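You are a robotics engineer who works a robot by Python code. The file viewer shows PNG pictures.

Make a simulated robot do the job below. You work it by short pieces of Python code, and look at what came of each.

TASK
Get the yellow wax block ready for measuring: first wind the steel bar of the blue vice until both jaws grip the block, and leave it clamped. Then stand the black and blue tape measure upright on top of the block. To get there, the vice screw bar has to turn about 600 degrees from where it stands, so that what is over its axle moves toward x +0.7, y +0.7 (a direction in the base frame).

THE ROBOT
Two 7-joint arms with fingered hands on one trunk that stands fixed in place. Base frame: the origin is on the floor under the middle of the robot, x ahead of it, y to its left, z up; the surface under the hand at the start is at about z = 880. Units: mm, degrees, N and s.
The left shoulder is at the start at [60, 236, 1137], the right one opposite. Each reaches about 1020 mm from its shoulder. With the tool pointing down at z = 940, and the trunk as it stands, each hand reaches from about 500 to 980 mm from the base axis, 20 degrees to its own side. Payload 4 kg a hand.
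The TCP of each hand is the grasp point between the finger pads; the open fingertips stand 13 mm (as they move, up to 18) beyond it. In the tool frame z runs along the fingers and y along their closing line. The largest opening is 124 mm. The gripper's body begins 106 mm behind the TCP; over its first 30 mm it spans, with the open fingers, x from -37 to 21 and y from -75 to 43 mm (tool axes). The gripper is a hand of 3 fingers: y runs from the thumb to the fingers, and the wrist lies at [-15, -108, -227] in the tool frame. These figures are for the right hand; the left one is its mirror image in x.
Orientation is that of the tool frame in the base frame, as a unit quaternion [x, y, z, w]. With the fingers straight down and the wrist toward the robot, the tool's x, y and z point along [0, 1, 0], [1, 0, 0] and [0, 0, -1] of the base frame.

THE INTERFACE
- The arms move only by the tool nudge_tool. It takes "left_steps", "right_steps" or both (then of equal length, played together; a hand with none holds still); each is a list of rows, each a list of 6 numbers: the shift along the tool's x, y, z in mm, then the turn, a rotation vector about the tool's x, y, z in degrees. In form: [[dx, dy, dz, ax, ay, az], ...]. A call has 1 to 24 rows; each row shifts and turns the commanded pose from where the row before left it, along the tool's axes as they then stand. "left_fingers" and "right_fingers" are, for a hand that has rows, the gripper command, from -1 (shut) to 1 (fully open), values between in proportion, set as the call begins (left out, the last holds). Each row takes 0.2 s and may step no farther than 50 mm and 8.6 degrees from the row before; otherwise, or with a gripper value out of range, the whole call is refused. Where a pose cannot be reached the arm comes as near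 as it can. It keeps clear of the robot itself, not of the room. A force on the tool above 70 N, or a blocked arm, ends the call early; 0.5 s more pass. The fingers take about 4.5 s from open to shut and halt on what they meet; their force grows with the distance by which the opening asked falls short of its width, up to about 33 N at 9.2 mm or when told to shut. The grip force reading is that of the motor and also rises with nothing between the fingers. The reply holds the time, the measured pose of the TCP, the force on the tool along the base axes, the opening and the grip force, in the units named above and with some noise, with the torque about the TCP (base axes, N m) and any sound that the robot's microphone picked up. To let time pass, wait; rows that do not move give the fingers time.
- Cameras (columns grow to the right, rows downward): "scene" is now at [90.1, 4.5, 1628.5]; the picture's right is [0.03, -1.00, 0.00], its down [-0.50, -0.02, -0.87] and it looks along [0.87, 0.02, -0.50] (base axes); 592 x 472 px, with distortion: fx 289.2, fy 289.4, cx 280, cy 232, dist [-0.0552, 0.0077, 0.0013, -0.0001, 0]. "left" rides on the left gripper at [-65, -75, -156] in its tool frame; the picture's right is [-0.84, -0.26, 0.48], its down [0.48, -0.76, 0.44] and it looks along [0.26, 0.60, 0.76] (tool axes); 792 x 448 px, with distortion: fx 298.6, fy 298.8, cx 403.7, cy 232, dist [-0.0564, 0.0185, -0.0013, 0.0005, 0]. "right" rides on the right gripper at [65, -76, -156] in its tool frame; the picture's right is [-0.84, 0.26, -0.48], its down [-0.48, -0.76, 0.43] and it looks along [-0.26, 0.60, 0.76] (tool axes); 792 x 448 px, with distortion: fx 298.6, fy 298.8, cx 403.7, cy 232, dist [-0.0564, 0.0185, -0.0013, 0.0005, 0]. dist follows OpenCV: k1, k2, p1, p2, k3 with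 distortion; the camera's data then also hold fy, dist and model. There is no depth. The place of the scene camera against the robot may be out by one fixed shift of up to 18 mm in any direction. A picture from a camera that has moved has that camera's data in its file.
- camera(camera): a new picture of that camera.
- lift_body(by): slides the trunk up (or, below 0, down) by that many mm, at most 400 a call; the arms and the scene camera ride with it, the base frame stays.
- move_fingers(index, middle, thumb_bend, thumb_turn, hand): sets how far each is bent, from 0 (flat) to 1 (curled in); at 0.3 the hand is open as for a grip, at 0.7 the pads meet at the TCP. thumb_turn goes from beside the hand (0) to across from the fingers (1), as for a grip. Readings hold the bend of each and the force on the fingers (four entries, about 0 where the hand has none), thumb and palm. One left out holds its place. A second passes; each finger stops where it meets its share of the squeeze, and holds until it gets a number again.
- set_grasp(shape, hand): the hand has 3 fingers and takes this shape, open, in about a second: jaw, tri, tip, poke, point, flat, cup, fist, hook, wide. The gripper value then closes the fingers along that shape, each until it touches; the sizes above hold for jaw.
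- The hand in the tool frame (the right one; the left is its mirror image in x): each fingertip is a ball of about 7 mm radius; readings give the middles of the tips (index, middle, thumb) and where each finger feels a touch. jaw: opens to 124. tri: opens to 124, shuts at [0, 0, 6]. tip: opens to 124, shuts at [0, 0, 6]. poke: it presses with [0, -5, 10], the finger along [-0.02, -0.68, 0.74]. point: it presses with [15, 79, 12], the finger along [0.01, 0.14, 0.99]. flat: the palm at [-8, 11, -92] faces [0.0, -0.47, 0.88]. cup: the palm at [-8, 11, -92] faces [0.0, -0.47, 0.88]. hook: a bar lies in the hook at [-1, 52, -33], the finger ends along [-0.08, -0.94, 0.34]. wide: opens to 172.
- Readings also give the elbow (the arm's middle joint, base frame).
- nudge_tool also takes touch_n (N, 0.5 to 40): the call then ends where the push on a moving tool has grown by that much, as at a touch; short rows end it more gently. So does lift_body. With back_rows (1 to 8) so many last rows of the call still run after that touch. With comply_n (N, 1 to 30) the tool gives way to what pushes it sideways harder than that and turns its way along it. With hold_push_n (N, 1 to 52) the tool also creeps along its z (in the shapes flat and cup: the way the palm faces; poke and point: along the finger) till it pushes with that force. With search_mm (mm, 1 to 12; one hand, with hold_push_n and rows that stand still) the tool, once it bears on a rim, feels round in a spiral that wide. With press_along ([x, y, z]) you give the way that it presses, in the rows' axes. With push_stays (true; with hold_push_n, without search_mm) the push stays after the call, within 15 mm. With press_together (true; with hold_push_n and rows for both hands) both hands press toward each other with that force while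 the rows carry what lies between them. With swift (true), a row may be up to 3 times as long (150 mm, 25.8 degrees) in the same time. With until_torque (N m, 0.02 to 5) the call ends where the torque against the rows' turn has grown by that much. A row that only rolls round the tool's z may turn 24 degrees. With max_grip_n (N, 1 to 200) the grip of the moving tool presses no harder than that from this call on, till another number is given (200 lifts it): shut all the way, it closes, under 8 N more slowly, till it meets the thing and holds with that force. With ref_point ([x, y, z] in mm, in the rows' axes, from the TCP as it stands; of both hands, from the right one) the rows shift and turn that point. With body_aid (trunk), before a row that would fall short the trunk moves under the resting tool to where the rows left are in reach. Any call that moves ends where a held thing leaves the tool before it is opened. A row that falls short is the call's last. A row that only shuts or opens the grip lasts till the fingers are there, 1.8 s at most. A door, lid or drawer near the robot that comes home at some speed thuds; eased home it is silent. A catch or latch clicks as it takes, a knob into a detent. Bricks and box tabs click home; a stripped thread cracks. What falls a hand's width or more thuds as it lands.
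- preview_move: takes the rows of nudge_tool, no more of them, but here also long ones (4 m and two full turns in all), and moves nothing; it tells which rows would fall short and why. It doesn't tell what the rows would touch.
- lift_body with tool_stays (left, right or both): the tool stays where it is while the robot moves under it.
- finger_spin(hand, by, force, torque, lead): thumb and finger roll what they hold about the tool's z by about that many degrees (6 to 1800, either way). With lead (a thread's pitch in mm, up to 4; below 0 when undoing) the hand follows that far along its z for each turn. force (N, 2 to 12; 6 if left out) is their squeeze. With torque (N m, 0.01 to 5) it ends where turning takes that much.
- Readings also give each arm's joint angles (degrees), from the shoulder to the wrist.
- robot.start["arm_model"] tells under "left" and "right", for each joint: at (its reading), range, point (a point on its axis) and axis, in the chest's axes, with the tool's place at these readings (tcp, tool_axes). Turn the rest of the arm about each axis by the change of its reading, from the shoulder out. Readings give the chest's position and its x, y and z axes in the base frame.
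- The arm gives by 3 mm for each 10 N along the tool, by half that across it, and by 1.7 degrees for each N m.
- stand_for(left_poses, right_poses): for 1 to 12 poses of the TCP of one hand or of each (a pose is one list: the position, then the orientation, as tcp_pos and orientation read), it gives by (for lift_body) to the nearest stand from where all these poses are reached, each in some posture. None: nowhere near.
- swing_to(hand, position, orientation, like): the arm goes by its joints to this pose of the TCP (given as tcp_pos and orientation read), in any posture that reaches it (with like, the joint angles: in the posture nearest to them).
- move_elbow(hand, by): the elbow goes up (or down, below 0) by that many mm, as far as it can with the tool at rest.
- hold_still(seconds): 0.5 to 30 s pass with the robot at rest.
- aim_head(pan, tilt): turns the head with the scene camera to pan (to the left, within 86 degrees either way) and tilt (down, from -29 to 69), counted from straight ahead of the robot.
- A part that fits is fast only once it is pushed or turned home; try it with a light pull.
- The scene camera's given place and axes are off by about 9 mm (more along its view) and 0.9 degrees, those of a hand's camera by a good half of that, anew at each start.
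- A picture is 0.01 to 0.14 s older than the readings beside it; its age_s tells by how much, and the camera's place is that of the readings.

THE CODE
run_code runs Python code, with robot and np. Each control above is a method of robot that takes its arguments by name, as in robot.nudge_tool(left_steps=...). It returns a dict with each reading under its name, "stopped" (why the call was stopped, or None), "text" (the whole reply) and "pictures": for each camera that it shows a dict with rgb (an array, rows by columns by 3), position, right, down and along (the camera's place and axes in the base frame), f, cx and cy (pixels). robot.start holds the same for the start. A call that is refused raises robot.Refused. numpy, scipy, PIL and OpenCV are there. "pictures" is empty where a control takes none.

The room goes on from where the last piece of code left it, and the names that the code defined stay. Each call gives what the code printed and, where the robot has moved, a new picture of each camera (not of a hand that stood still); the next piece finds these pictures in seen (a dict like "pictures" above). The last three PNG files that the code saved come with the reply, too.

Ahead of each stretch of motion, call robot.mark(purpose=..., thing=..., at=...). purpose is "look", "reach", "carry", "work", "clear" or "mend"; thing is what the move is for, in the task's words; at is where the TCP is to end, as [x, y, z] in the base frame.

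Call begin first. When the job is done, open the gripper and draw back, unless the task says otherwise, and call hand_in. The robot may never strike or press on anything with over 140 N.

Request:
begin()

```text
The code runs in /workdir/runs/start0.
t: 0.0
left_tcp_pos: [589.5, 392.6, 1194.8]
left_orientation: [0.707, 0.707, 0.0, 0.0]
left_contact_force: [0.5, 0.7, -0.3]
left_moment: [0.0, -0.03, -0.02]
left_finger_gap: 123.5
left_gripper_force: 0.0
left_shape: jaw
left_bend: [0.3, 0.3, 0.3, 0.98]
left_finger forces: [0.0, 0.1, 0.0, 0.0, 0.1, 0.1]
left_fingertips: [[-8.5, 68.2, 4.7], [8.7, 68.8, 5.6], [-0.6, -68.4, 1.7]]
left_joint angles: [7.0, 2.5, -1.5, 104.2, -18.7, 34.5, -3.5]
left_elbow: [116.6, 380.9, 1504.6]
right_tcp_pos: [713.6, -119.3, 1234.7]
right_orientation: [0.708, 0.707, 0.0, -0.001]
right_contact_force: [-0.5, -0.2, -0.3]
right_moment: [-0.02, 0.03, 0.0]
right_finger_gap: 123.7
right_gripper_force: 0.1
right_shape: jaw
right_bend: [0.3, 0.3, 0.3, 0.98]
right_finger forces: [0.0, 0.0, 0.1, 0.1, 0.0, 0.0]
right_fingertips: [[8.8, 69.3, 4.4], [-9.5, 69.5, 3.8], [0.0, -69.4, 1.1]]
right_joint angles: [-38.8, 28.7, -26.9, 79.5, -20.4, 44.5, 22.4]
right_elbow: [245.4, -233.8, 1490.5]
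trunk travel left (down, up): [-500.0, 90.0]
chest position: [1.5, 0.0, 1136.2]
chest axes: [[1.0, 0.0004, -0.0018], [-0.0004, 1.0, -0.0007], [0.0018, 0.0007, 1.0]]
head pan, tilt: [1.6, 29.9]
at 0 s; pictures: scene, right, left
```

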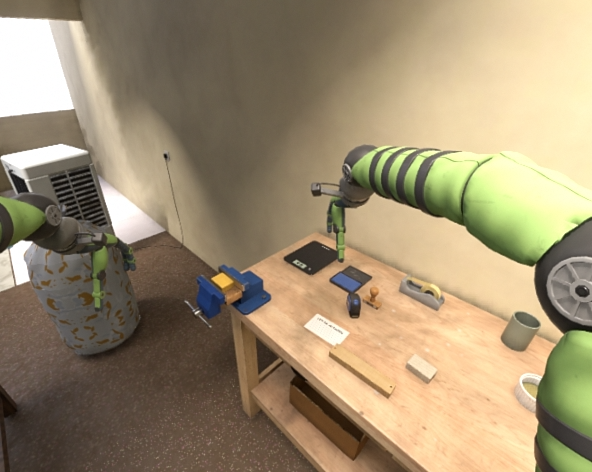

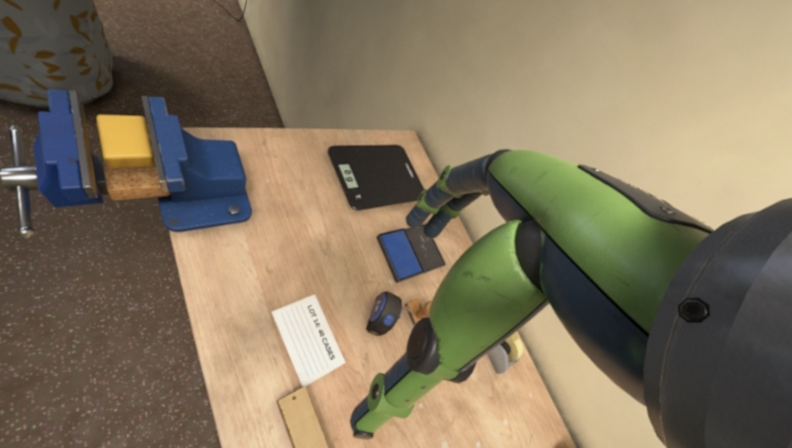

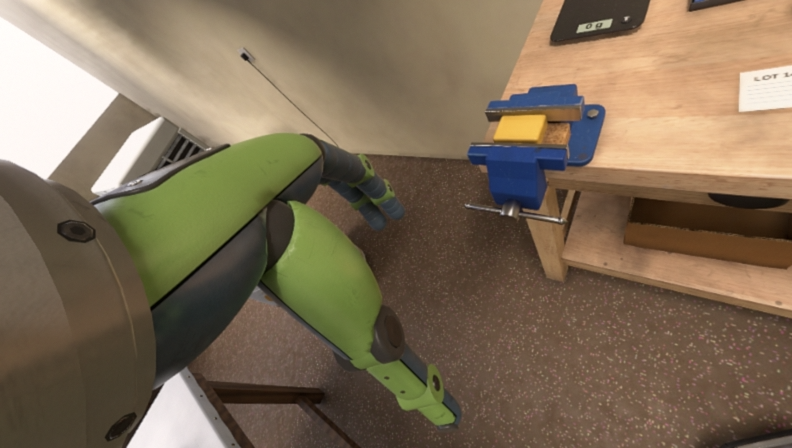

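```python
import cv2, json
from PIL import Image
S=robot.start
print(S.keys())
P=S['pictures']
for k,v in P.items():
    print(k,{a:(b if a!='rgb' else b.shape) for a,b in v.items()})
print(json.dumps(S['arm_model'],default=lambda x: np.array(x).tolist()))
def crop(p,x0,y0,x1,y1,s,name,grid=True):
    im=p['rgb'][y0:y1,x0:x1]
    im=cv2.resize(im,None,fx=s,fy=s,interpolation=cv2.INTER_CUBIC)
    im=np.ascontiguousarray(im)
    if grid:
        st=10 if s>=5 else 20 if s>=3 else 50
        for x in range((x0//st+1)*st,x1,st):
            X=int((x-x0+.5)*s); cv2.line(im,(X,0),(X,8),(255,255,0),1); cv2.putText(im,str(x),(X-12,20),0,0.38,(255,255,0),1)
        for y in range((y0//st+1)*st,y1,st):
            Y=int((y-y0+.5)*s); cv2.line(im,(0,Y),(8,Y),(255,255,0),1); cv2.putText(im,str(y),(10,Y+4),0,0.38,(255,255,0),1)
    Image.fromarray(im).save(name)
crop(P['scene'],170,245,290,340,9,'a.png')
crop(P['left'],450,70,620,240,6,'b.png')
crop(P['right'],0,70,260,250,4,'c.png')
```

```text
dict_keys(['stopped', 'text', 't', 'left_tcp_pos', 'left_orientation', 'left_contact_force', 'left_moment', 'left_finger_gap', 'left_gripper_force', 'left_shape', 'left_bend', 'left_finger forces', 'left_fingertips', 'left_joint angles', 'left_elbow', 'right_tcp_pos', 'right_orientation', 'right_contact_force', 'right_moment', 'right_finger_gap', 'right_gripper_force', 'right_shape', 'right_bend', 'right_finger forces', 'right_fingertips', 'right_joint angles', 'right_elbow', 'trunk travel left (down, up)', 'chest position', 'chest axes', 'head pan, tilt', 'pictures', 'arm_model'])
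scene {'position': array([  90.1,    4.5, 1628.5]), 'right': array([ 2.910e-02, -9.996e-01,  6.000e-04]), 'down': array([-0.4999, -0.0151, -0.8659]), 'along': array([ 0.8656,  0.0249, -0.5002]), 'f': 289.2, 'cx': 280.0, 'cy': 232.0, 'fy': 289.4, 'dist': array([-0.0552,  0.0077,  0.0013, -0.0001,  0.    ]), 'model': 'radial', 'age_s': 0.036, 'rgb': (472, 592, 3)}
right {'position': array([ 637.7,  -54.3, 1391.1]), 'right': array([ 0.2573, -0.8377,  0.4816]), 'down': array([-0.7607, -0.483 , -0.4336]), 'along': array([ 0.5959, -0.2548, -0.7616]), 'f': 298.6, 'cx': 403.7, 'cy': 232.0, 'fy': 298.8, 'dist': array([-0.0564,  0.0185, -0.0013,  0.0005,  0.    ]), 'model': 'radial', 'age_s': 0.028, 'rgb': (448, 792, 3)}
left {'position': array([ 512.2,  326.1, 1351.7]), 'right': array([-0.2569, -0.8385, -0.4806]), 'down': array([-0.7609,  0.4821, -0.4343]), 'along': array([ 0.5958,  0.2541, -0.7618]), 'f': 298.6, 'cx': 403.7, 'cy': 232.0, 'fy': 298.8, 'dist': array([-0.0564,  0.0185, -0.0013,  0.0005,  0.    ]), 'model': 'radial', 'age_s': 0.027, 'rgb': (448, 792, 3)}
{"left": {"at": [6.95, 2.45, -1.55, 104.2, -18.65, 34.46, -3.52], "range": [[-129.0, 129.0], [-84.0, 118.0], [-147.0, 147.0], [2.0, 147.0], [-164.0, 164.0], [-115.0, 115.0], [-172.0, 172.0]], "point": [[58.2, 175.9, -161.1], [57.9, 234.8, 0.6], [62.8, 276.2, 112.3], [113.0, 377.6, 369.6], [236.7, 396.2, 366.8], [476.2, 405.1, 287.0], [518.4, 405.2, 231.2]], "axis": [[-0.0017, 0.3423, 0.9396], [-0.1204, 0.9327, -0.34], [-0.0408, -0.3468, -0.9371], [-0.1472, 0.9297, -0.3377], [-0.9481, -0.0352, 0.3161], [-0.0493, 0.9981, -0.0365], [-0.6039, -0.0007, 0.7971]], "slides": [false, false, false, false, false, false, false], "tcp": [584.4, 390.2, 60.6], "tool_axes": [[-0.0004, 1.0, 0.0006], [1.0, 0.0004, 0.0026], [0.0026, 0.0006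, -1.0]]}, "right": {"at": [-38.77, 28.67, -26.95, 79.47, -20.45, 44.46, 22.36], "range": [[-129.0, 129.0], [-84.0, 118.0], [-147.0, 147.0], [2.0, 147.0], [-164.0, 164.0], [-115.0, 115.0], [-172.0, 172.0]], "point": [[58.2, -177.2, -161.4], [57.9, -236.3, 0.2], [102.3, -238.6, 110.9], [241.1, -233.2, 355.3], [361.6, -204.2, 372.6], [600.8, -136.7, 327.7], [643.1, -136.7, 271.9]], "axis": [[0.0017, 0.3435, -0.9392], [-0.6268, 0.7322, 0.2667], [0.3723, -0.0193, 0.9279], [-0.2485, 0.9612, 0.1197], [0.9472, 0.267, -0.1775], [-0.3036, 0.9248, -0.2291], [0.6039, 0.0008, -0.797]], "slides": [false, false, false, false, false, false, false], "tcp": [709.0, -121.4, 101.3], "tool_axes": [[-0.0004, 1.0, 0.0007], [1.0, 0.0004, 0.0027], [0.0027, 0.0007, -1.0]]}}
at 0 s; pictures: a.png, b.png, c.png
```

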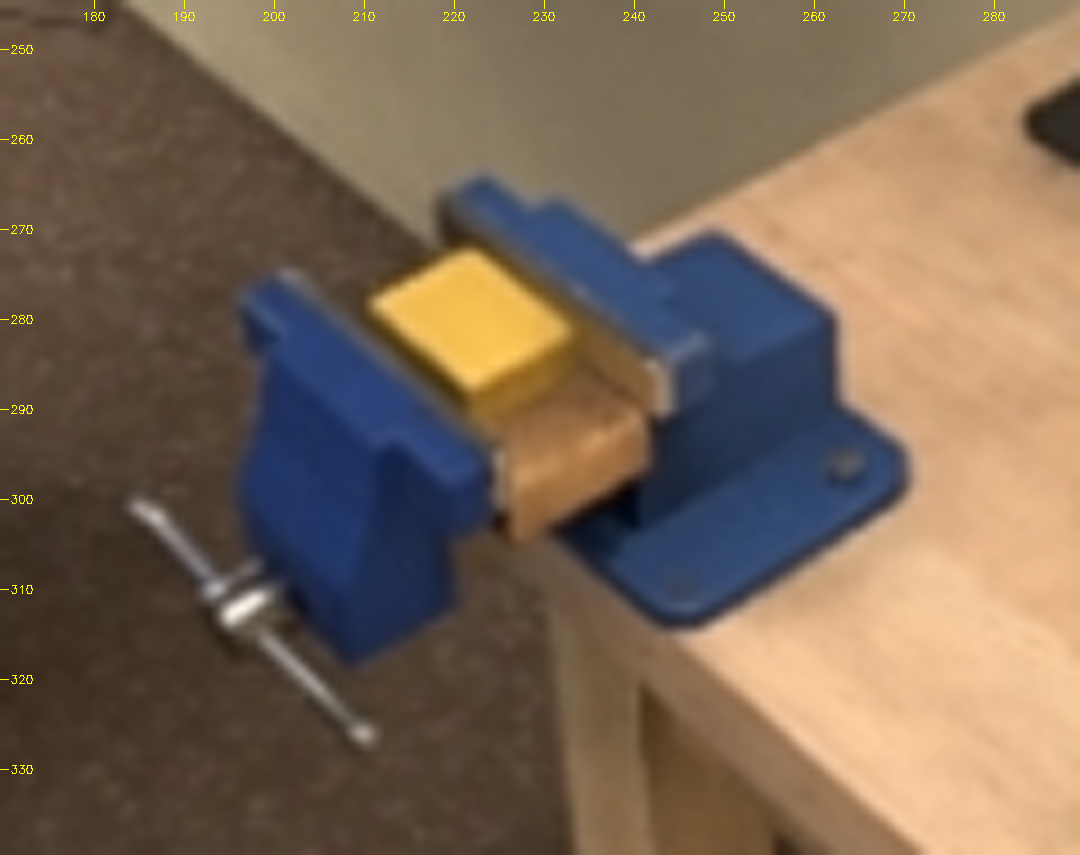

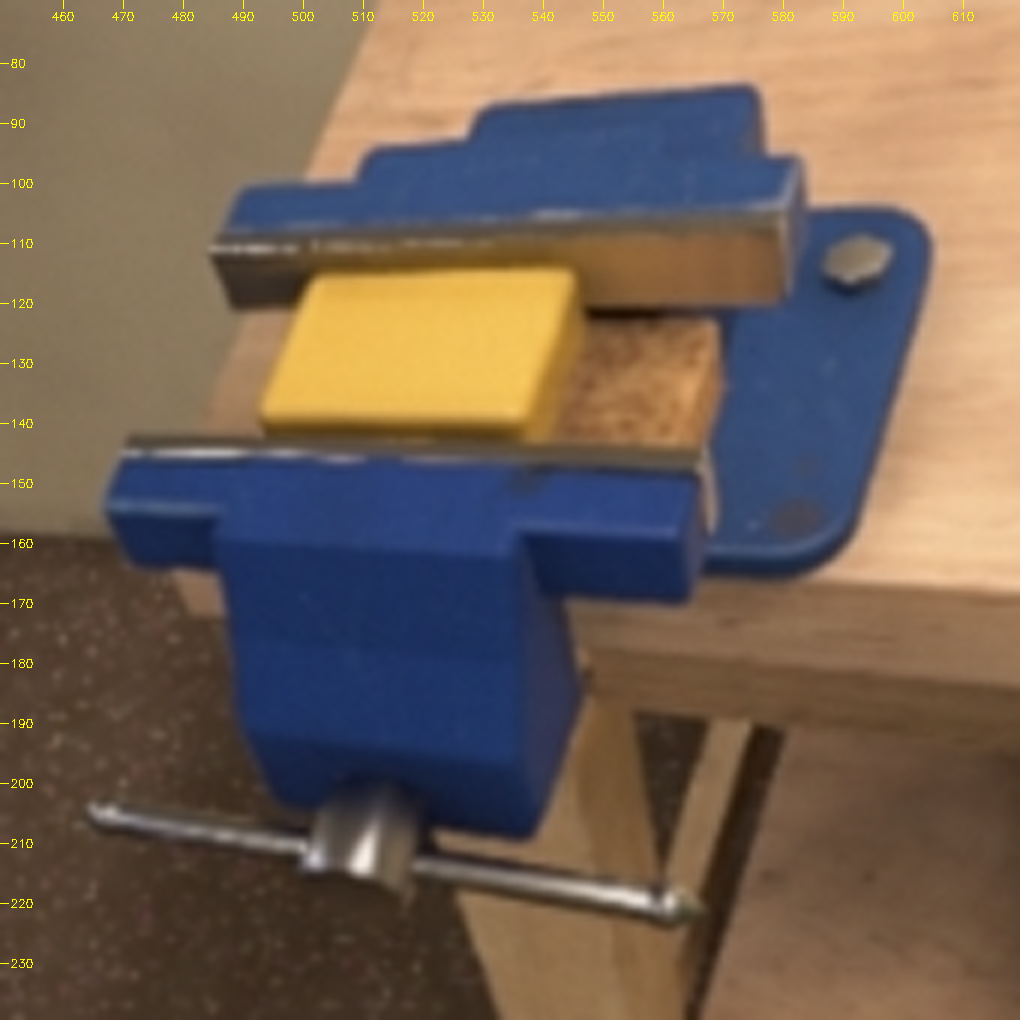

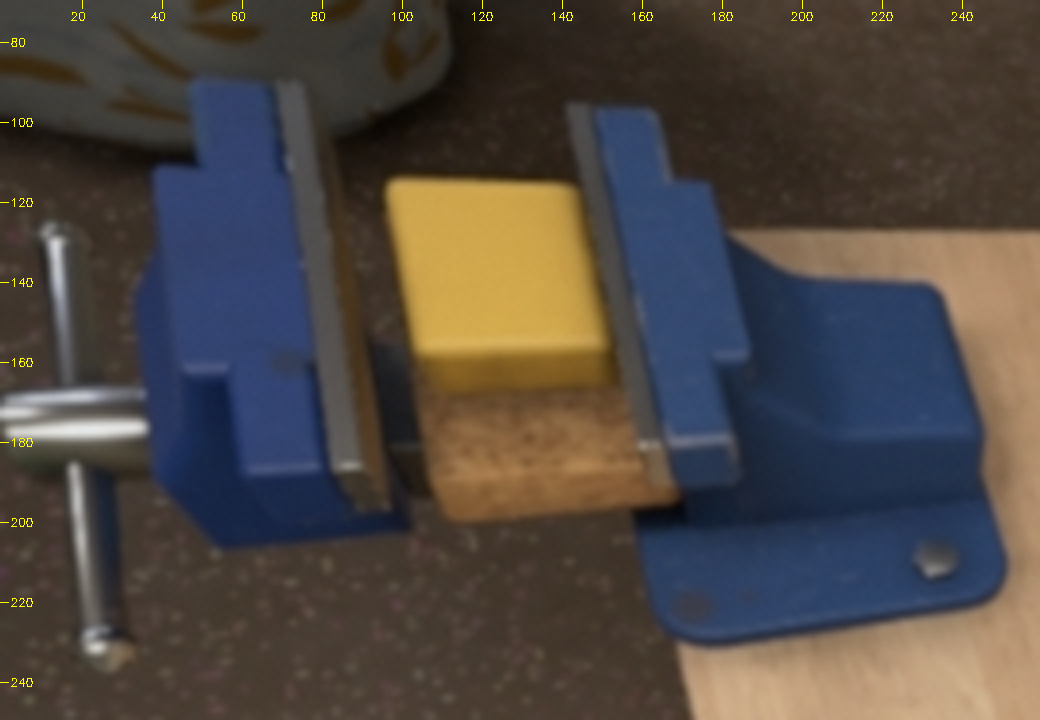

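```python
from scipy.spatial.transform import Rotation as Rot
np.set_printoptions(precision=2,suppress=True,linewidth=160)
def Kof(p): return np.array([[p['f'],0,p['cx']],[0,p.get('fy',p['f']),p['cy']],[0,0,1]])
def ray(p,u,v):
    x,y=cv2.undistortPointsIter(np.array([[[u,v]]],float),Kof(p),np.array(p['dist'],float),None,None,(3,50,1e-9))[0,0]
    d=x*np.array(p['right'])+y*np.array(p['down'])+np.array(p['along'])
    return np.array(p['position'],float),d/np.linalg.norm(d)
def proj(p,X):
    X=np.atleast_2d(X).astype(float)-p['position']
    c=np.stack([X@p['right'],X@p['down'],X@p['along']],1)
    return cv2.projectPoints(c,np.zeros(3),np.zeros(3),Kof(p),np.array(p['dist'],float))[0][:,0]
def tri(obs):
    A=np.zeros((3,3));b=np.zeros(3);rs=[]
    for p,u,v in obs:
        o,d=ray(p,u,v);M=np.eye(3)-np.outer(d,d);A+=M;b+=M@o;rs.append((o,M))
    X=np.linalg.solve(A,b)
    return X,np.array([np.linalg.norm(M@(X-o)) for o,M in rs])
def onz(p,u,v,z):
    o,d=ray(p,u,v);return o+d*(z-o[2])/d[2]
sc,L,R=P['scene'],P['left'],P['right']
def s_(x,y): return (sc,170+x/9-.5,245+y/9-.5)
def l_(x,y): return (L,450+x/6-.5,70+y/6-.5)
def r_(x,y): return (R,x/4-.5,70+y/4-.5)
pts={'endA':[s_(143,510),l_(104,815),r_(58,237)],
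'endB':[s_(364,737),l_(677,907),r_(106,647)],
'hub':[s_(243,615),l_(362,857),r_(82,432)],
'blk1':[s_(369,302),l_(260,418),r_(387,180)],
'blk2':[s_(472,248),l_(313,272),r_(578,185)],
'blk3':[s_(573,328),l_(574,269),r_(607,346)],
'blk4':[s_(472,391),l_(525,419),r_(418,350)],
'bolt':[s_(846,464),l_(858,260),r_(936,558)],
'fj1':[s_(440,203),l_(211,250),r_(568,104)],
'fj2':[s_(655,372),l_(783,226),r_(638,447)],
'mj1':[s_(290,269),l_(127,436),r_(302,82)],
'mj2':[s_(503,447),l_(706,447),r_(360,466)],
}
for k,o in pts.items():
    print(k,*tri(o),'LR',*tri(o[1:]))
crop(sc,320,260,400,330,12,'a.png')
crop(R,350,270,440,350,11,'b.png')
```

```text
endA [832.32 348.94 915.24] [8.84 5.59 3.83] LR [832.85 343.47 916.79] [0.56 0.56]
endB [721.84 237.3  917.53] [7.   4.51 3.38] LR [722.95 233.27 918.97] [1.1 1.1]
hub [777.13 293.81 916.81] [8.79 5.13 4.26] LR [778.25 288.79 917.21] [0. 0.]
blk1 [867.75 259.57 989.37] [8.28 3.65 5.21] LR [869.23 255.33 987.28] [0.69 0.69]
blk2 [901.43 225.87 990.81] [8.54 3.56 6.01] LR [903.33 221.42 988.69] [1.79 1.79]
blk3 [851.61 178.25 992.2 ] [7.52 2.49 5.82] LR [853.49 174.23 989.31] [1.6 1.6]
blk4 [819.57 210.81 989.97] [7.08 3.37 4.34] LR [820.98 206.86 988.93] [0.39 0.39]
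bolt [885.53  81.9  898.01] [5.71 1.83 4.39] LR [887.64  78.5  895.54] [1.03 1.03]
fj1 [923.91 244.02 996.91] [7.27 3.61 4.65] LR [925.29 240.12 996.15] [1.49 1.49]
fj2 [ 820.37  143.22 1000.55] [6.31 2.69 4.54] LR [821.91 139.55 999.26] [1.25 1.25]
mj1 [880.06 291.83 996.24] [8.98 4.71 5.03] LR [881.3  286.89 995.51] [0.8 0.8]
mj2 [ 776.88  189.59 1000.45] [7.65 2.92 5.53] LR [778.43 185.33 997.99] [1.11 1.11]
at 0 s; pictures: a.png, b.png
```

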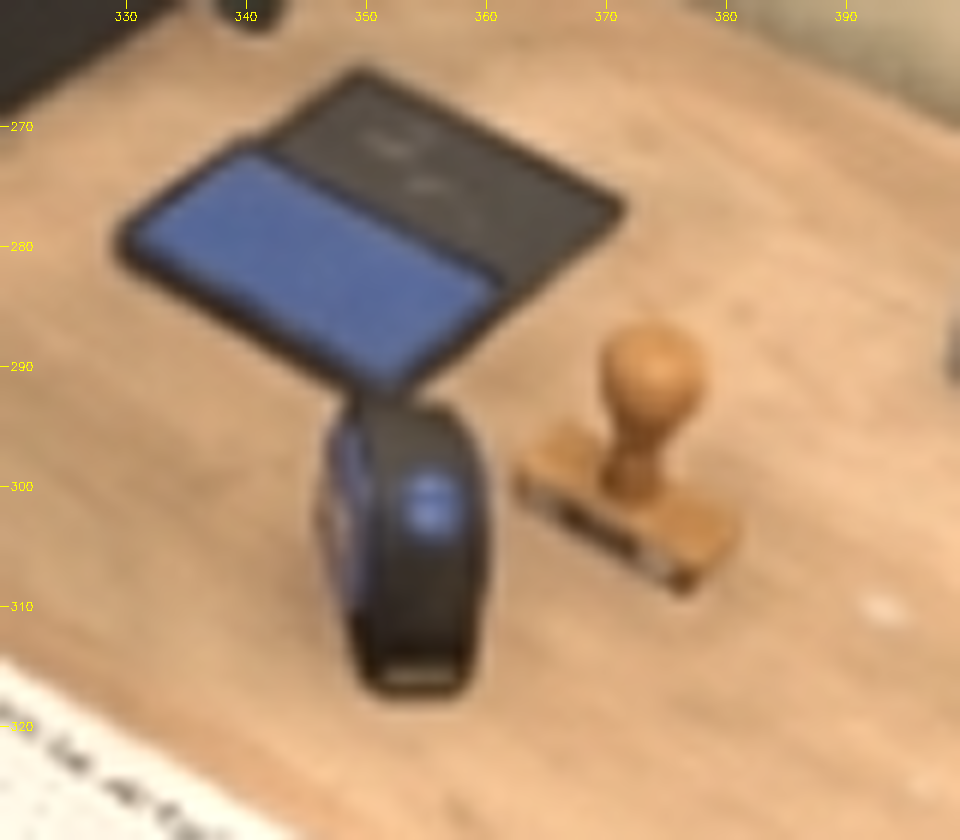

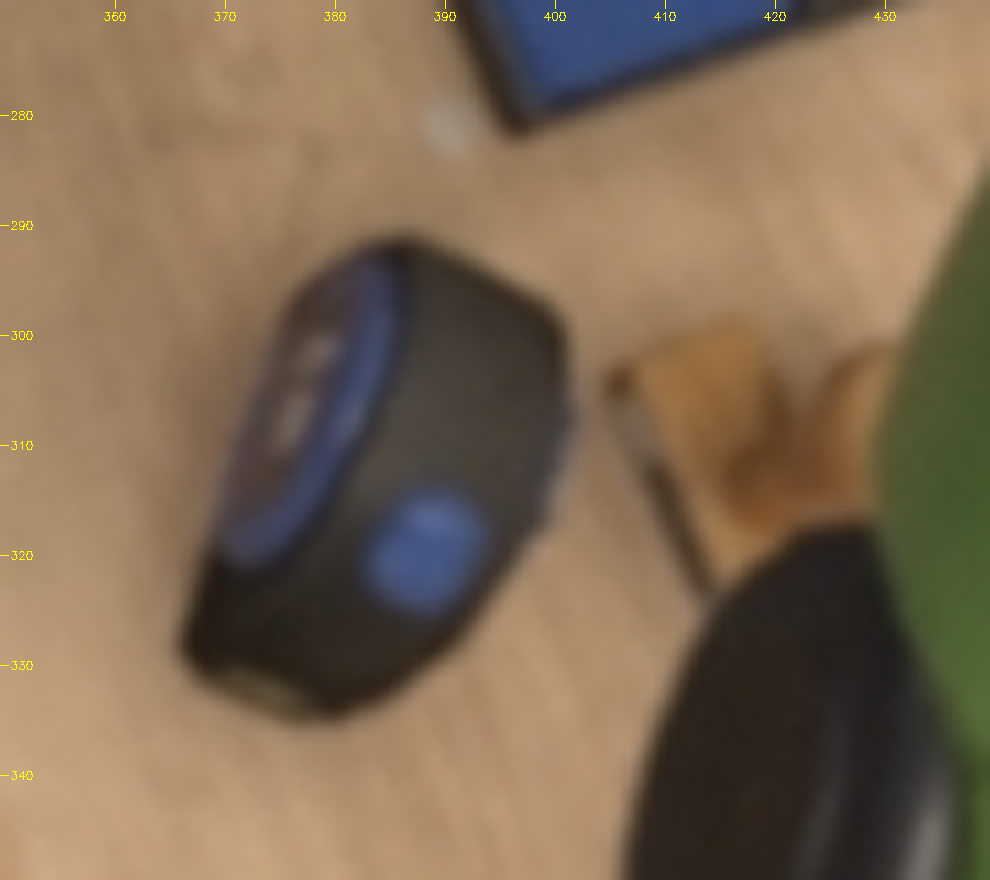

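```python
def avgpic(cam,n=6):
    ps=[robot.camera(camera=cam)['pictures'][cam] for i in range(n)]
    p=dict(ps[-1]); p['rgb']=np.mean([q['rgb'].astype(float) for q in ps],0).round().astype(np.uint8)
    for k in ['position','right','down','along']: p[k]=np.mean([q[k] for q in ps],0)
    return p
hub=np.array([778,288.6,917.6])
b=np.array([103.1,101.1,0]);b/=np.linalg.norm(b); a=np.array([b[1],-b[0],0]); Z=np.array([0,0,1.])
def V(X): 
    d=np.array(X)-hub; return np.array([d@a,d@b,d@Z])
def W(x,y,z): return hub+x*a+y*b+z*Z
for k,o in pts.items(): print(k,V(tri(o[1:])[0]))
for k,o in {'frontbot':[l_(535,838),r_(222,547)],'fronttop':[l_(512,555),r_(185,370)],'frontmid':[l_(517,765),r_(158,478)],'jawc':[l_(682,532),r_(244,470)]}.items():
    X,e=tri(o);print(k,V(X),e)
L0=avgpic('left');R0=avgpic('right');S0=avgpic('scene')
crop(L0,455,180,575,240,9,'a.png');crop(R0,0,115,80,245,8,'b.png')
AM=S['arm_model']
def fk(hand,q,chest=None,cax=None):
    m=AM[hand];chest=np.array(S['chest position'] if chest is None else chest);cax=np.array(S['chest axes'] if cax is None else cax).T
    Rr=np.eye(3);t=np.zeros(3);js=[]
    for i in range(7):
        p=np.array(m['point'][i]);ax=np.array(m['axis'][i]);js.append(chest+cax@(Rr@p+t))
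        Ri=Rot.from_rotvec(ax/np.linalg.norm(ax)*np.radians(q[i]-m['at'][i])).as_matrix()
        t=t+Rr@(p-Ri@p);Rr=Rr@Ri
    return chest+cax@(Rr@np.array(m['tcp'])+t),cax@Rr@np.array(m['tool_axes']).T,np.array(js)
print(fk('left',S['left_joint angles']))
```

```text
endA [-0.77 77.58 -0.81]
endB [  0.96 -78.04   1.37]
hub [ 0.04  0.31 -0.39]
blk1 [87.63 41.85 69.68]
blk2 [135.72  42.45  71.09]
blk3 [134.51 -26.17  71.71]
blk4 [ 88.45 -26.54  71.33]
bolt [226.78 -68.82 -22.06]
fj1 [137.74  71.22  78.55]
fj2 [137.17 -73.    81.66]
mj1 [73.55 72.56 77.91]
mj2 [ 74.03 -72.    80.39]
frontbot [ 21.59 -36.56 -14.88] [0.4 0.4]
fronttop [ 43.01 -37.79  79.22] [0.2 0.2]
frontmid [ 20.71 -36.84  24.96] [1.34 1.34]
jawc [ 51.59 -71.95  80.23] [0.06 0.06]
(array([ 585.78,  390.46, 1194.94]), array([[-0.,  1., -0.],
       [ 1.,  0.,  0.],
       [ 0., -0., -1.]]), array([[  59.34,  175.81,  974.87],
       [  59.31,  234.82, 1136.53],
       [  64.49,  276.32, 1248.18],
       [ 115.35,  377.94, 1505.27],
       [ 239.05,  396.55, 1502.13],
       [ 478.34,  405.41, 1421.7 ],
       [ 520.35,  405.5 , 1365.75]]))
at 0 s; pictures: a.png, b.png
```

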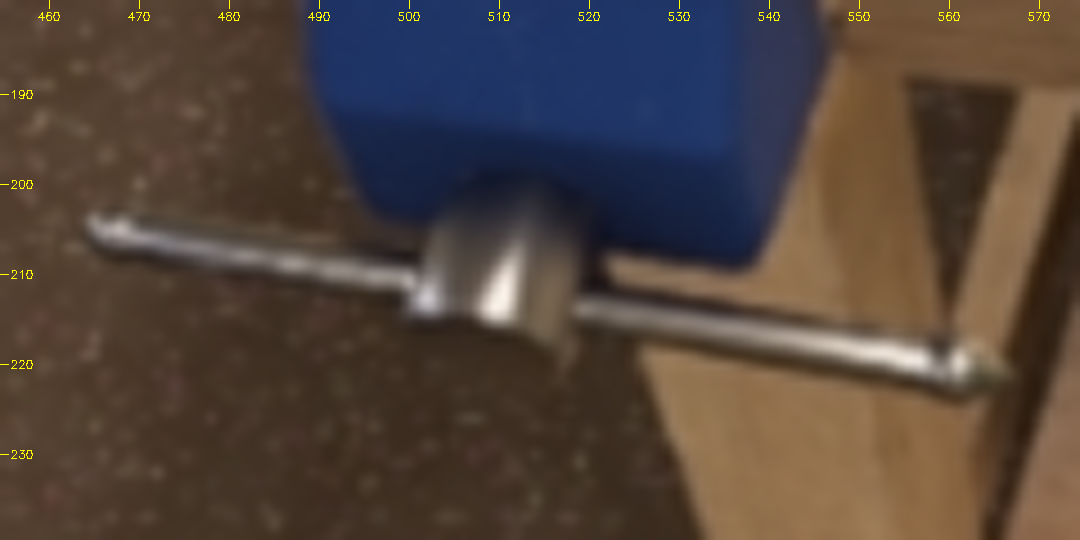

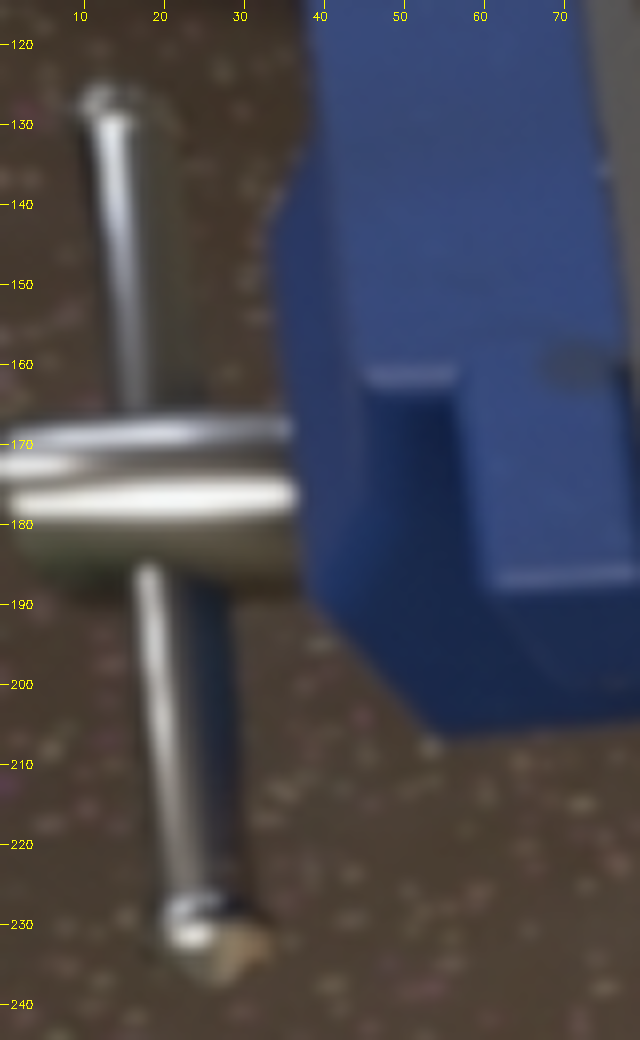

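```python
eA=tri([(L0,467,205.7),(R0,16.5,130)]);eB=tri([(L0,562.5,220.5),(R0,26.5,233)]);print(V(eA[0]),eA[1],V(eB[0]),eB[1])
robot.mark(purpose='reach',thing='steel bar of the blue vice',at=W(-20,-90,-50).tolist())
r=robot.set_grasp(shape='point',hand='left');print(r['text'])
L1=avgpic('left',3);S1=avgpic('scene',3)
crop(S1,30,200,160,320,7,'a.png');crop(L1,200,100,520,400,3,'b.png')
```

```text
[ 0.09 78.66 -4.06] [0.68 0.68] [  1.18 -78.9    0.44] [0.13 0.13]
t: 1.6
left_tcp_pos: [589.9, 392.1, 1194.7]
left_orientation: [0.707, 0.707, -0.001, 0.0]
left_contact_force: [-0.4, 0.3, -0.4]
left_moment: [0.0, 0.01, 0.02]
left_finger_gap: 0.0
left_gripper_force: 0.0
left_shape: point
left_bend: [0.22, 0.98, 0.79, 0.86]
left_finger forces: [0.1, 0.0, 0.0, 0.0, 0.0, 0.0]
left_fingertips: [[-12.9, 83.1, 2.9], [10.6, -12.5, -68.2], [-22.3, 62.6, -24.9]]
left_joint angles: [6.9, 2.5, -1.5, 104.1, -18.6, 34.5, -3.5]
left_elbow: [116.6, 380.9, 1504.6]
right_tcp_pos: [713.8, -119.8, 1234.9]
right_orientation: [0.708, 0.707, -0.001, 0.0]
right_contact_force: [0.5, 0.0, 0.1]
right_moment: [0.0, 0.03, -0.02]
right_finger_gap: 123.7
right_gripper_force: 0.0
right_shape: jaw
right_bend: [0.3, 0.3, 0.3, 0.98]
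right_finger forces: [0.0, 0.0, 0.1, 0.0, 0.1, 0.1]
right_fingertips: [[8.8, 69.3, 4.4], [-9.5, 69.5, 3.8], [0.0, -69.4, 1.1]]
right_joint angles: [-38.7, 28.7, -26.9, 79.3, -20.4, 44.6, 22.3]
right_elbow: [245.4, -233.8, 1490.5]
trunk travel left (down, up): [-500.0, 90.0]
chest position: [1.5, 0.0, 1136.2]
chest axes: [[1.0, 0.0, -0.0018], [0.0, 1.0, -0.0006], [0.0018, 0.0006, 1.0]]
head pan, tilt: [1.6, 29.9]
at 2 s; pictures: scene, left, a.png, b.png
```

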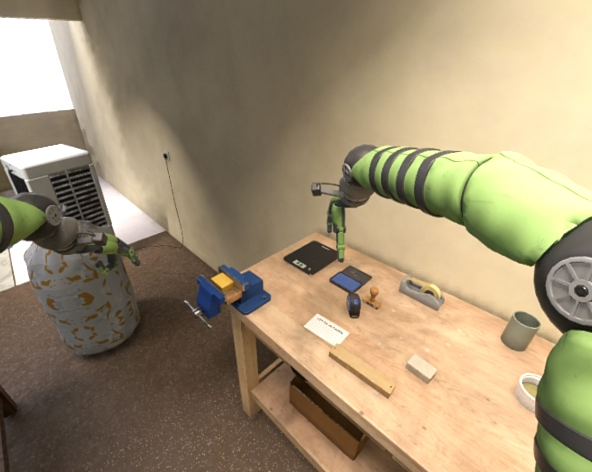

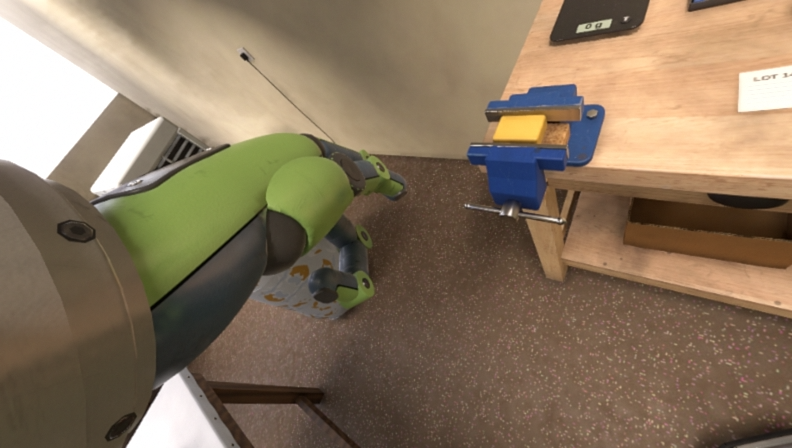

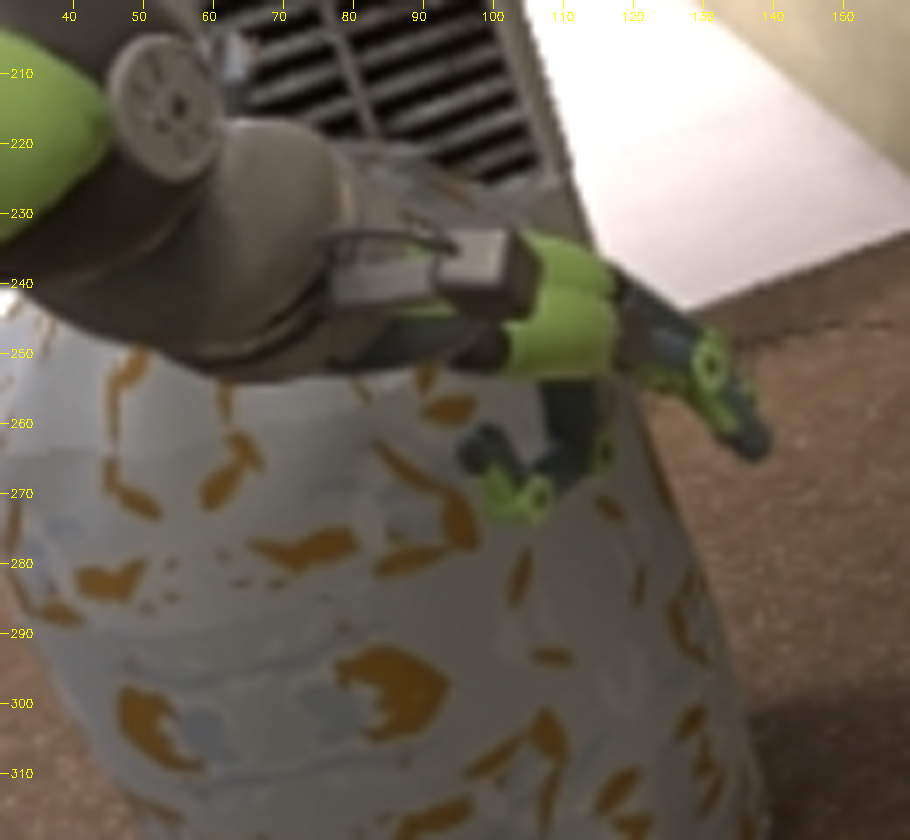

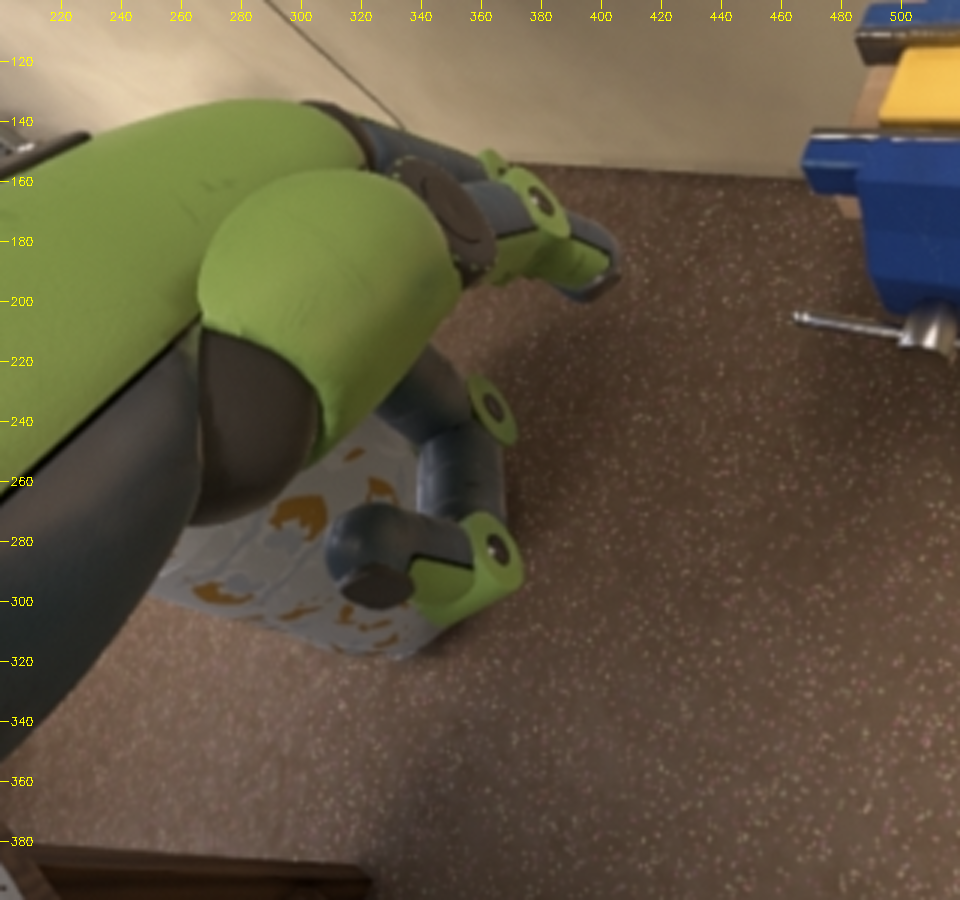

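```python
from scipy.spatial.transform import Slerp
from scipy.optimize import least_squares
def read(n=5):
    rs=[robot.camera(camera='scene') for i in range(n)]
    out=dict(rs[-1])
    for k in out:
        if any(s in k for s in ['tcp_pos','contact_force','moment','fingertips','joint angles','orientation','finger forces','finger_gap']):
            out[k]=np.mean([x[k] for x in rs],0)
    return out
st=read();print([k for k in st]);
def pose(st,h): return np.array(st[h+'_tcp_pos'],float),Rot.from_quat(st[h+'_orientation'])
def rows_from(p0,R0_,poses):
    rows=[];p,Rr=p0,R0_
    for q,Q in poses:
        rows.append([*Rr.inv().apply(q-p),*(Rr.inv()*Q).as_rotvec(degrees=True)]);p,Rr=q,Q
    return [[float(x) for x in r_] for r_ in rows]
def Rcrank(phi,tilt=17.5):
    t=np.radians(tilt);ph=np.radians(phi)
    f=np.array([0,np.sin(t),np.cos(t)]);pm=np.array([0,-np.cos(t),np.sin(t)])
    pw=-np.cos(ph)*Z-np.sin(ph)*b
    return Rot.from_matrix(np.stack([a,pw,np.cross(a,pw)],1)@np.stack([f,pm,np.cross(f,pm)],1).T)
tip=np.array([-12.9,83.1,2.9])
def ik(hand,p,Rr,q0):
    rg=np.array(AM[hand]['range'])
    def res(q):
        t,M,_=fk(hand,q);return np.r_[t-p,300*Rot.from_matrix(M@Rr.as_matrix().T).as_rotvec(),0.02*(q-q0)]
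    s=least_squares(res,q0,bounds=(rg[:,0],rg[:,1]));return s.x,np.linalg.norm(s.fun[:6])
for phi in [0,30,45,60,90]:
    Rc=Rcrank(phi);p=W(11,0,0)-Rc.apply(tip)
    q,e=ik('left',p,Rc,np.array(S['left_joint angles']));print(phi,q,e,fk('left',q)[2][[3,5]].round(),np.degrees((Rot.from_quat(S['left_orientation']).inv()*Rc).magnitude()))
if 'left_fingertips' in st: print(st['left_fingertips'],st['left_tcp_pos'])
```

```text
['stopped', 'text', 'taken', 'pictures']
0 [ 33.31  78.08   0.4   63.19 -80.86 -88.28  24.29] 0.024482386540386234 [[ 391.  455. 1103.]
 [ 612.  498.  805.]] 83.93273805817178
30 [ 37.78  74.08   8.63  78.19 -77.35 -79.62  40.16] 0.020789876800404363 [[ 373.  481. 1123.]
 [ 569.  455.  806.]] 77.94271926474195
45 [ 40.24  71.68  12.66  85.54 -74.79 -74.3   48.19] 0.019660844214992628 [[ 362.  495. 1136.]
 [ 549.  436.  818.]] 78.4702182392262
60 [ 42.81  69.12  16.82  92.32 -71.82 -68.27  56.59] 0.01905060697111977 [[ 349.  509. 1150.]
 [ 532.  419.  837.]] 81.35316708960772
90 [ 48.98  64.14  26.78 102.95 -65.93 -53.22  75.23] 0.020393598760632438 [[ 317.  537. 1177.]
 [ 512.  399.  890.]] 93.11009275048566
at 2 s; pictures: none, as the robot has not moved
```

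```python
st=r
Rc=Rcrank(60)
def ease(n): 
    s=np.arange(1,n+1)/n; return s*s*(3-2*s)
def bez(P_,s):
    P_=[np.array(x,float) for x in P_]
    while len(P_)>1: P_=[(1-s)*x+s*y for x,y in zip(P_[:-1],P_[1:])]
    return P_[0]
def circ(th,ad,rad=58): return W(ad,rad*np.sin(np.radians(th)),rad*np.cos(np.radians(th)))
p0,Q0=pose(st,'left')
t0=p0+Q0.apply(tip);t1=circ(243,-30)
sl=Slerp([0,1],Rot.concatenate([Q0,Rc]))
poses=[]
for s in ease(17):
    Q=sl(s);poses.append((bez([t0,t1-70*a+40*Z,t1],s)-Q.apply(tip),Q))
rows=rows_from(p0,Q0,poses);rr=np.array(rows);print(np.linalg.norm(rr[:,:3],axis=1).max(),np.linalg.norm(rr[:,3:],axis=1).max())
ex=[(circ(th,20)-Rc.apply(tip),Rc) for th in range(250,611,60)]
print(robot.preview_move(left_steps=rows_from(p0,Q0,poses+ex))['text'])
```

```text
38.73613231921227 7.1671629062449425
every row is in reach
left fingertips at the last pose, as now bent (base frame): [[751.0, 236.0, 899.0], [649.0, 270.0, 844.0], [718.0, 248.0, 901.0]]
at 2 s; pictures: scene
```

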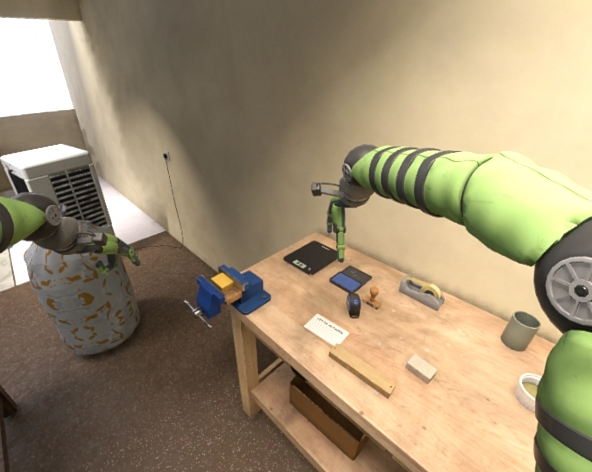

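```python
def show(r,h):
    print('t',r['t'],'stopped',r['stopped'])
    for k in ['tcp_pos','orientation','contact_force','moment','finger_gap','bend','finger forces','fingertips','joint angles','elbow']: print(' ',k,r.get(h+'_'+k))
    print('  chest',r['chest position'])
robot.mark(purpose='reach',thing='steel bar of the blue vice',at=poses[-1][0].tolist())
r=robot.nudge_tool(left_steps=rows);print(r['text']);cmdL=poses[-1];print(cmdL[0],cmdL[1].as_quat())
L2=avgpic('left',4);S2=avgpic('scene',4)
crop(S2,130,245,290,385,7,'a.png');crop(L2,250,20,600,300,3,'b.png')
```

```text
t: 6.6
left_tcp_pos: [654.1, 251.7, 841.7]
left_orientation: [0.536, 0.538, -0.179, 0.625]
left_contact_force: [0.2, -0.6, -0.2]
left_moment: [0.0, 0.02, -0.01]
left_finger_gap: 0.0
left_gripper_force: 0.1
left_shape: point
left_bend: [0.25, 1.0, 1.0, 0.89]
left_finger forces: [0.0, 0.0, 0.0, 0.1, 0.0, 0.0]
left_fingertips: [[-14.6, 78.5, 4.8], [9.7, -12.1, -71.2], [-20.3, 50.1, -30.3]]
left_joint angles: [58.1, 73.5, 28.5, 101.8, 98.4, 61.7, -134.1]
left_elbow: [284.0, 564.7, 1103.9]
right_tcp_pos: [713.4, -119.3, 1234.9]
right_orientation: [0.707, 0.707, -0.001, 0.0]
right_contact_force: [0.0, -0.3, 0.8]
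right_moment: [-0.02, 0.0, 0.03]
right_finger_gap: 123.7
right_gripper_force: 0.1
right_shape: jaw
right_bend: [0.3, 0.3, 0.3, 0.98]
right_finger forces: [0.1, 0.0, 0.0, 0.1, 0.0, 0.0]
right_fingertips: [[8.8, 69.3, 4.4], [-9.5, 69.5, 3.8], [0.0, -69.4, 1.1]]
right_joint angles: [-38.8, 28.6, -27.0, 79.6, -20.5, 44.4, 22.4]
right_elbow: [241.9, -232.5, 1493.4]
left joints allow a turn about the tool's z of: [150.0, -280.0]
trunk travel left (down, up): [-500.0, 90.0]
chest position: [3.6, 1.7, 1137.5]
chest axes: [[1.0, 0.0, -0.0022], [0.0, 1.0, -0.001], [0.0022, 0.001, 1.0]]
head pan, tilt: [1.6, 29.9]
[656.8  250.64 840.91] [ 0.53  0.54 -0.18  0.63]
at 7 s; pictures: scene, left, a.png, b.png
```

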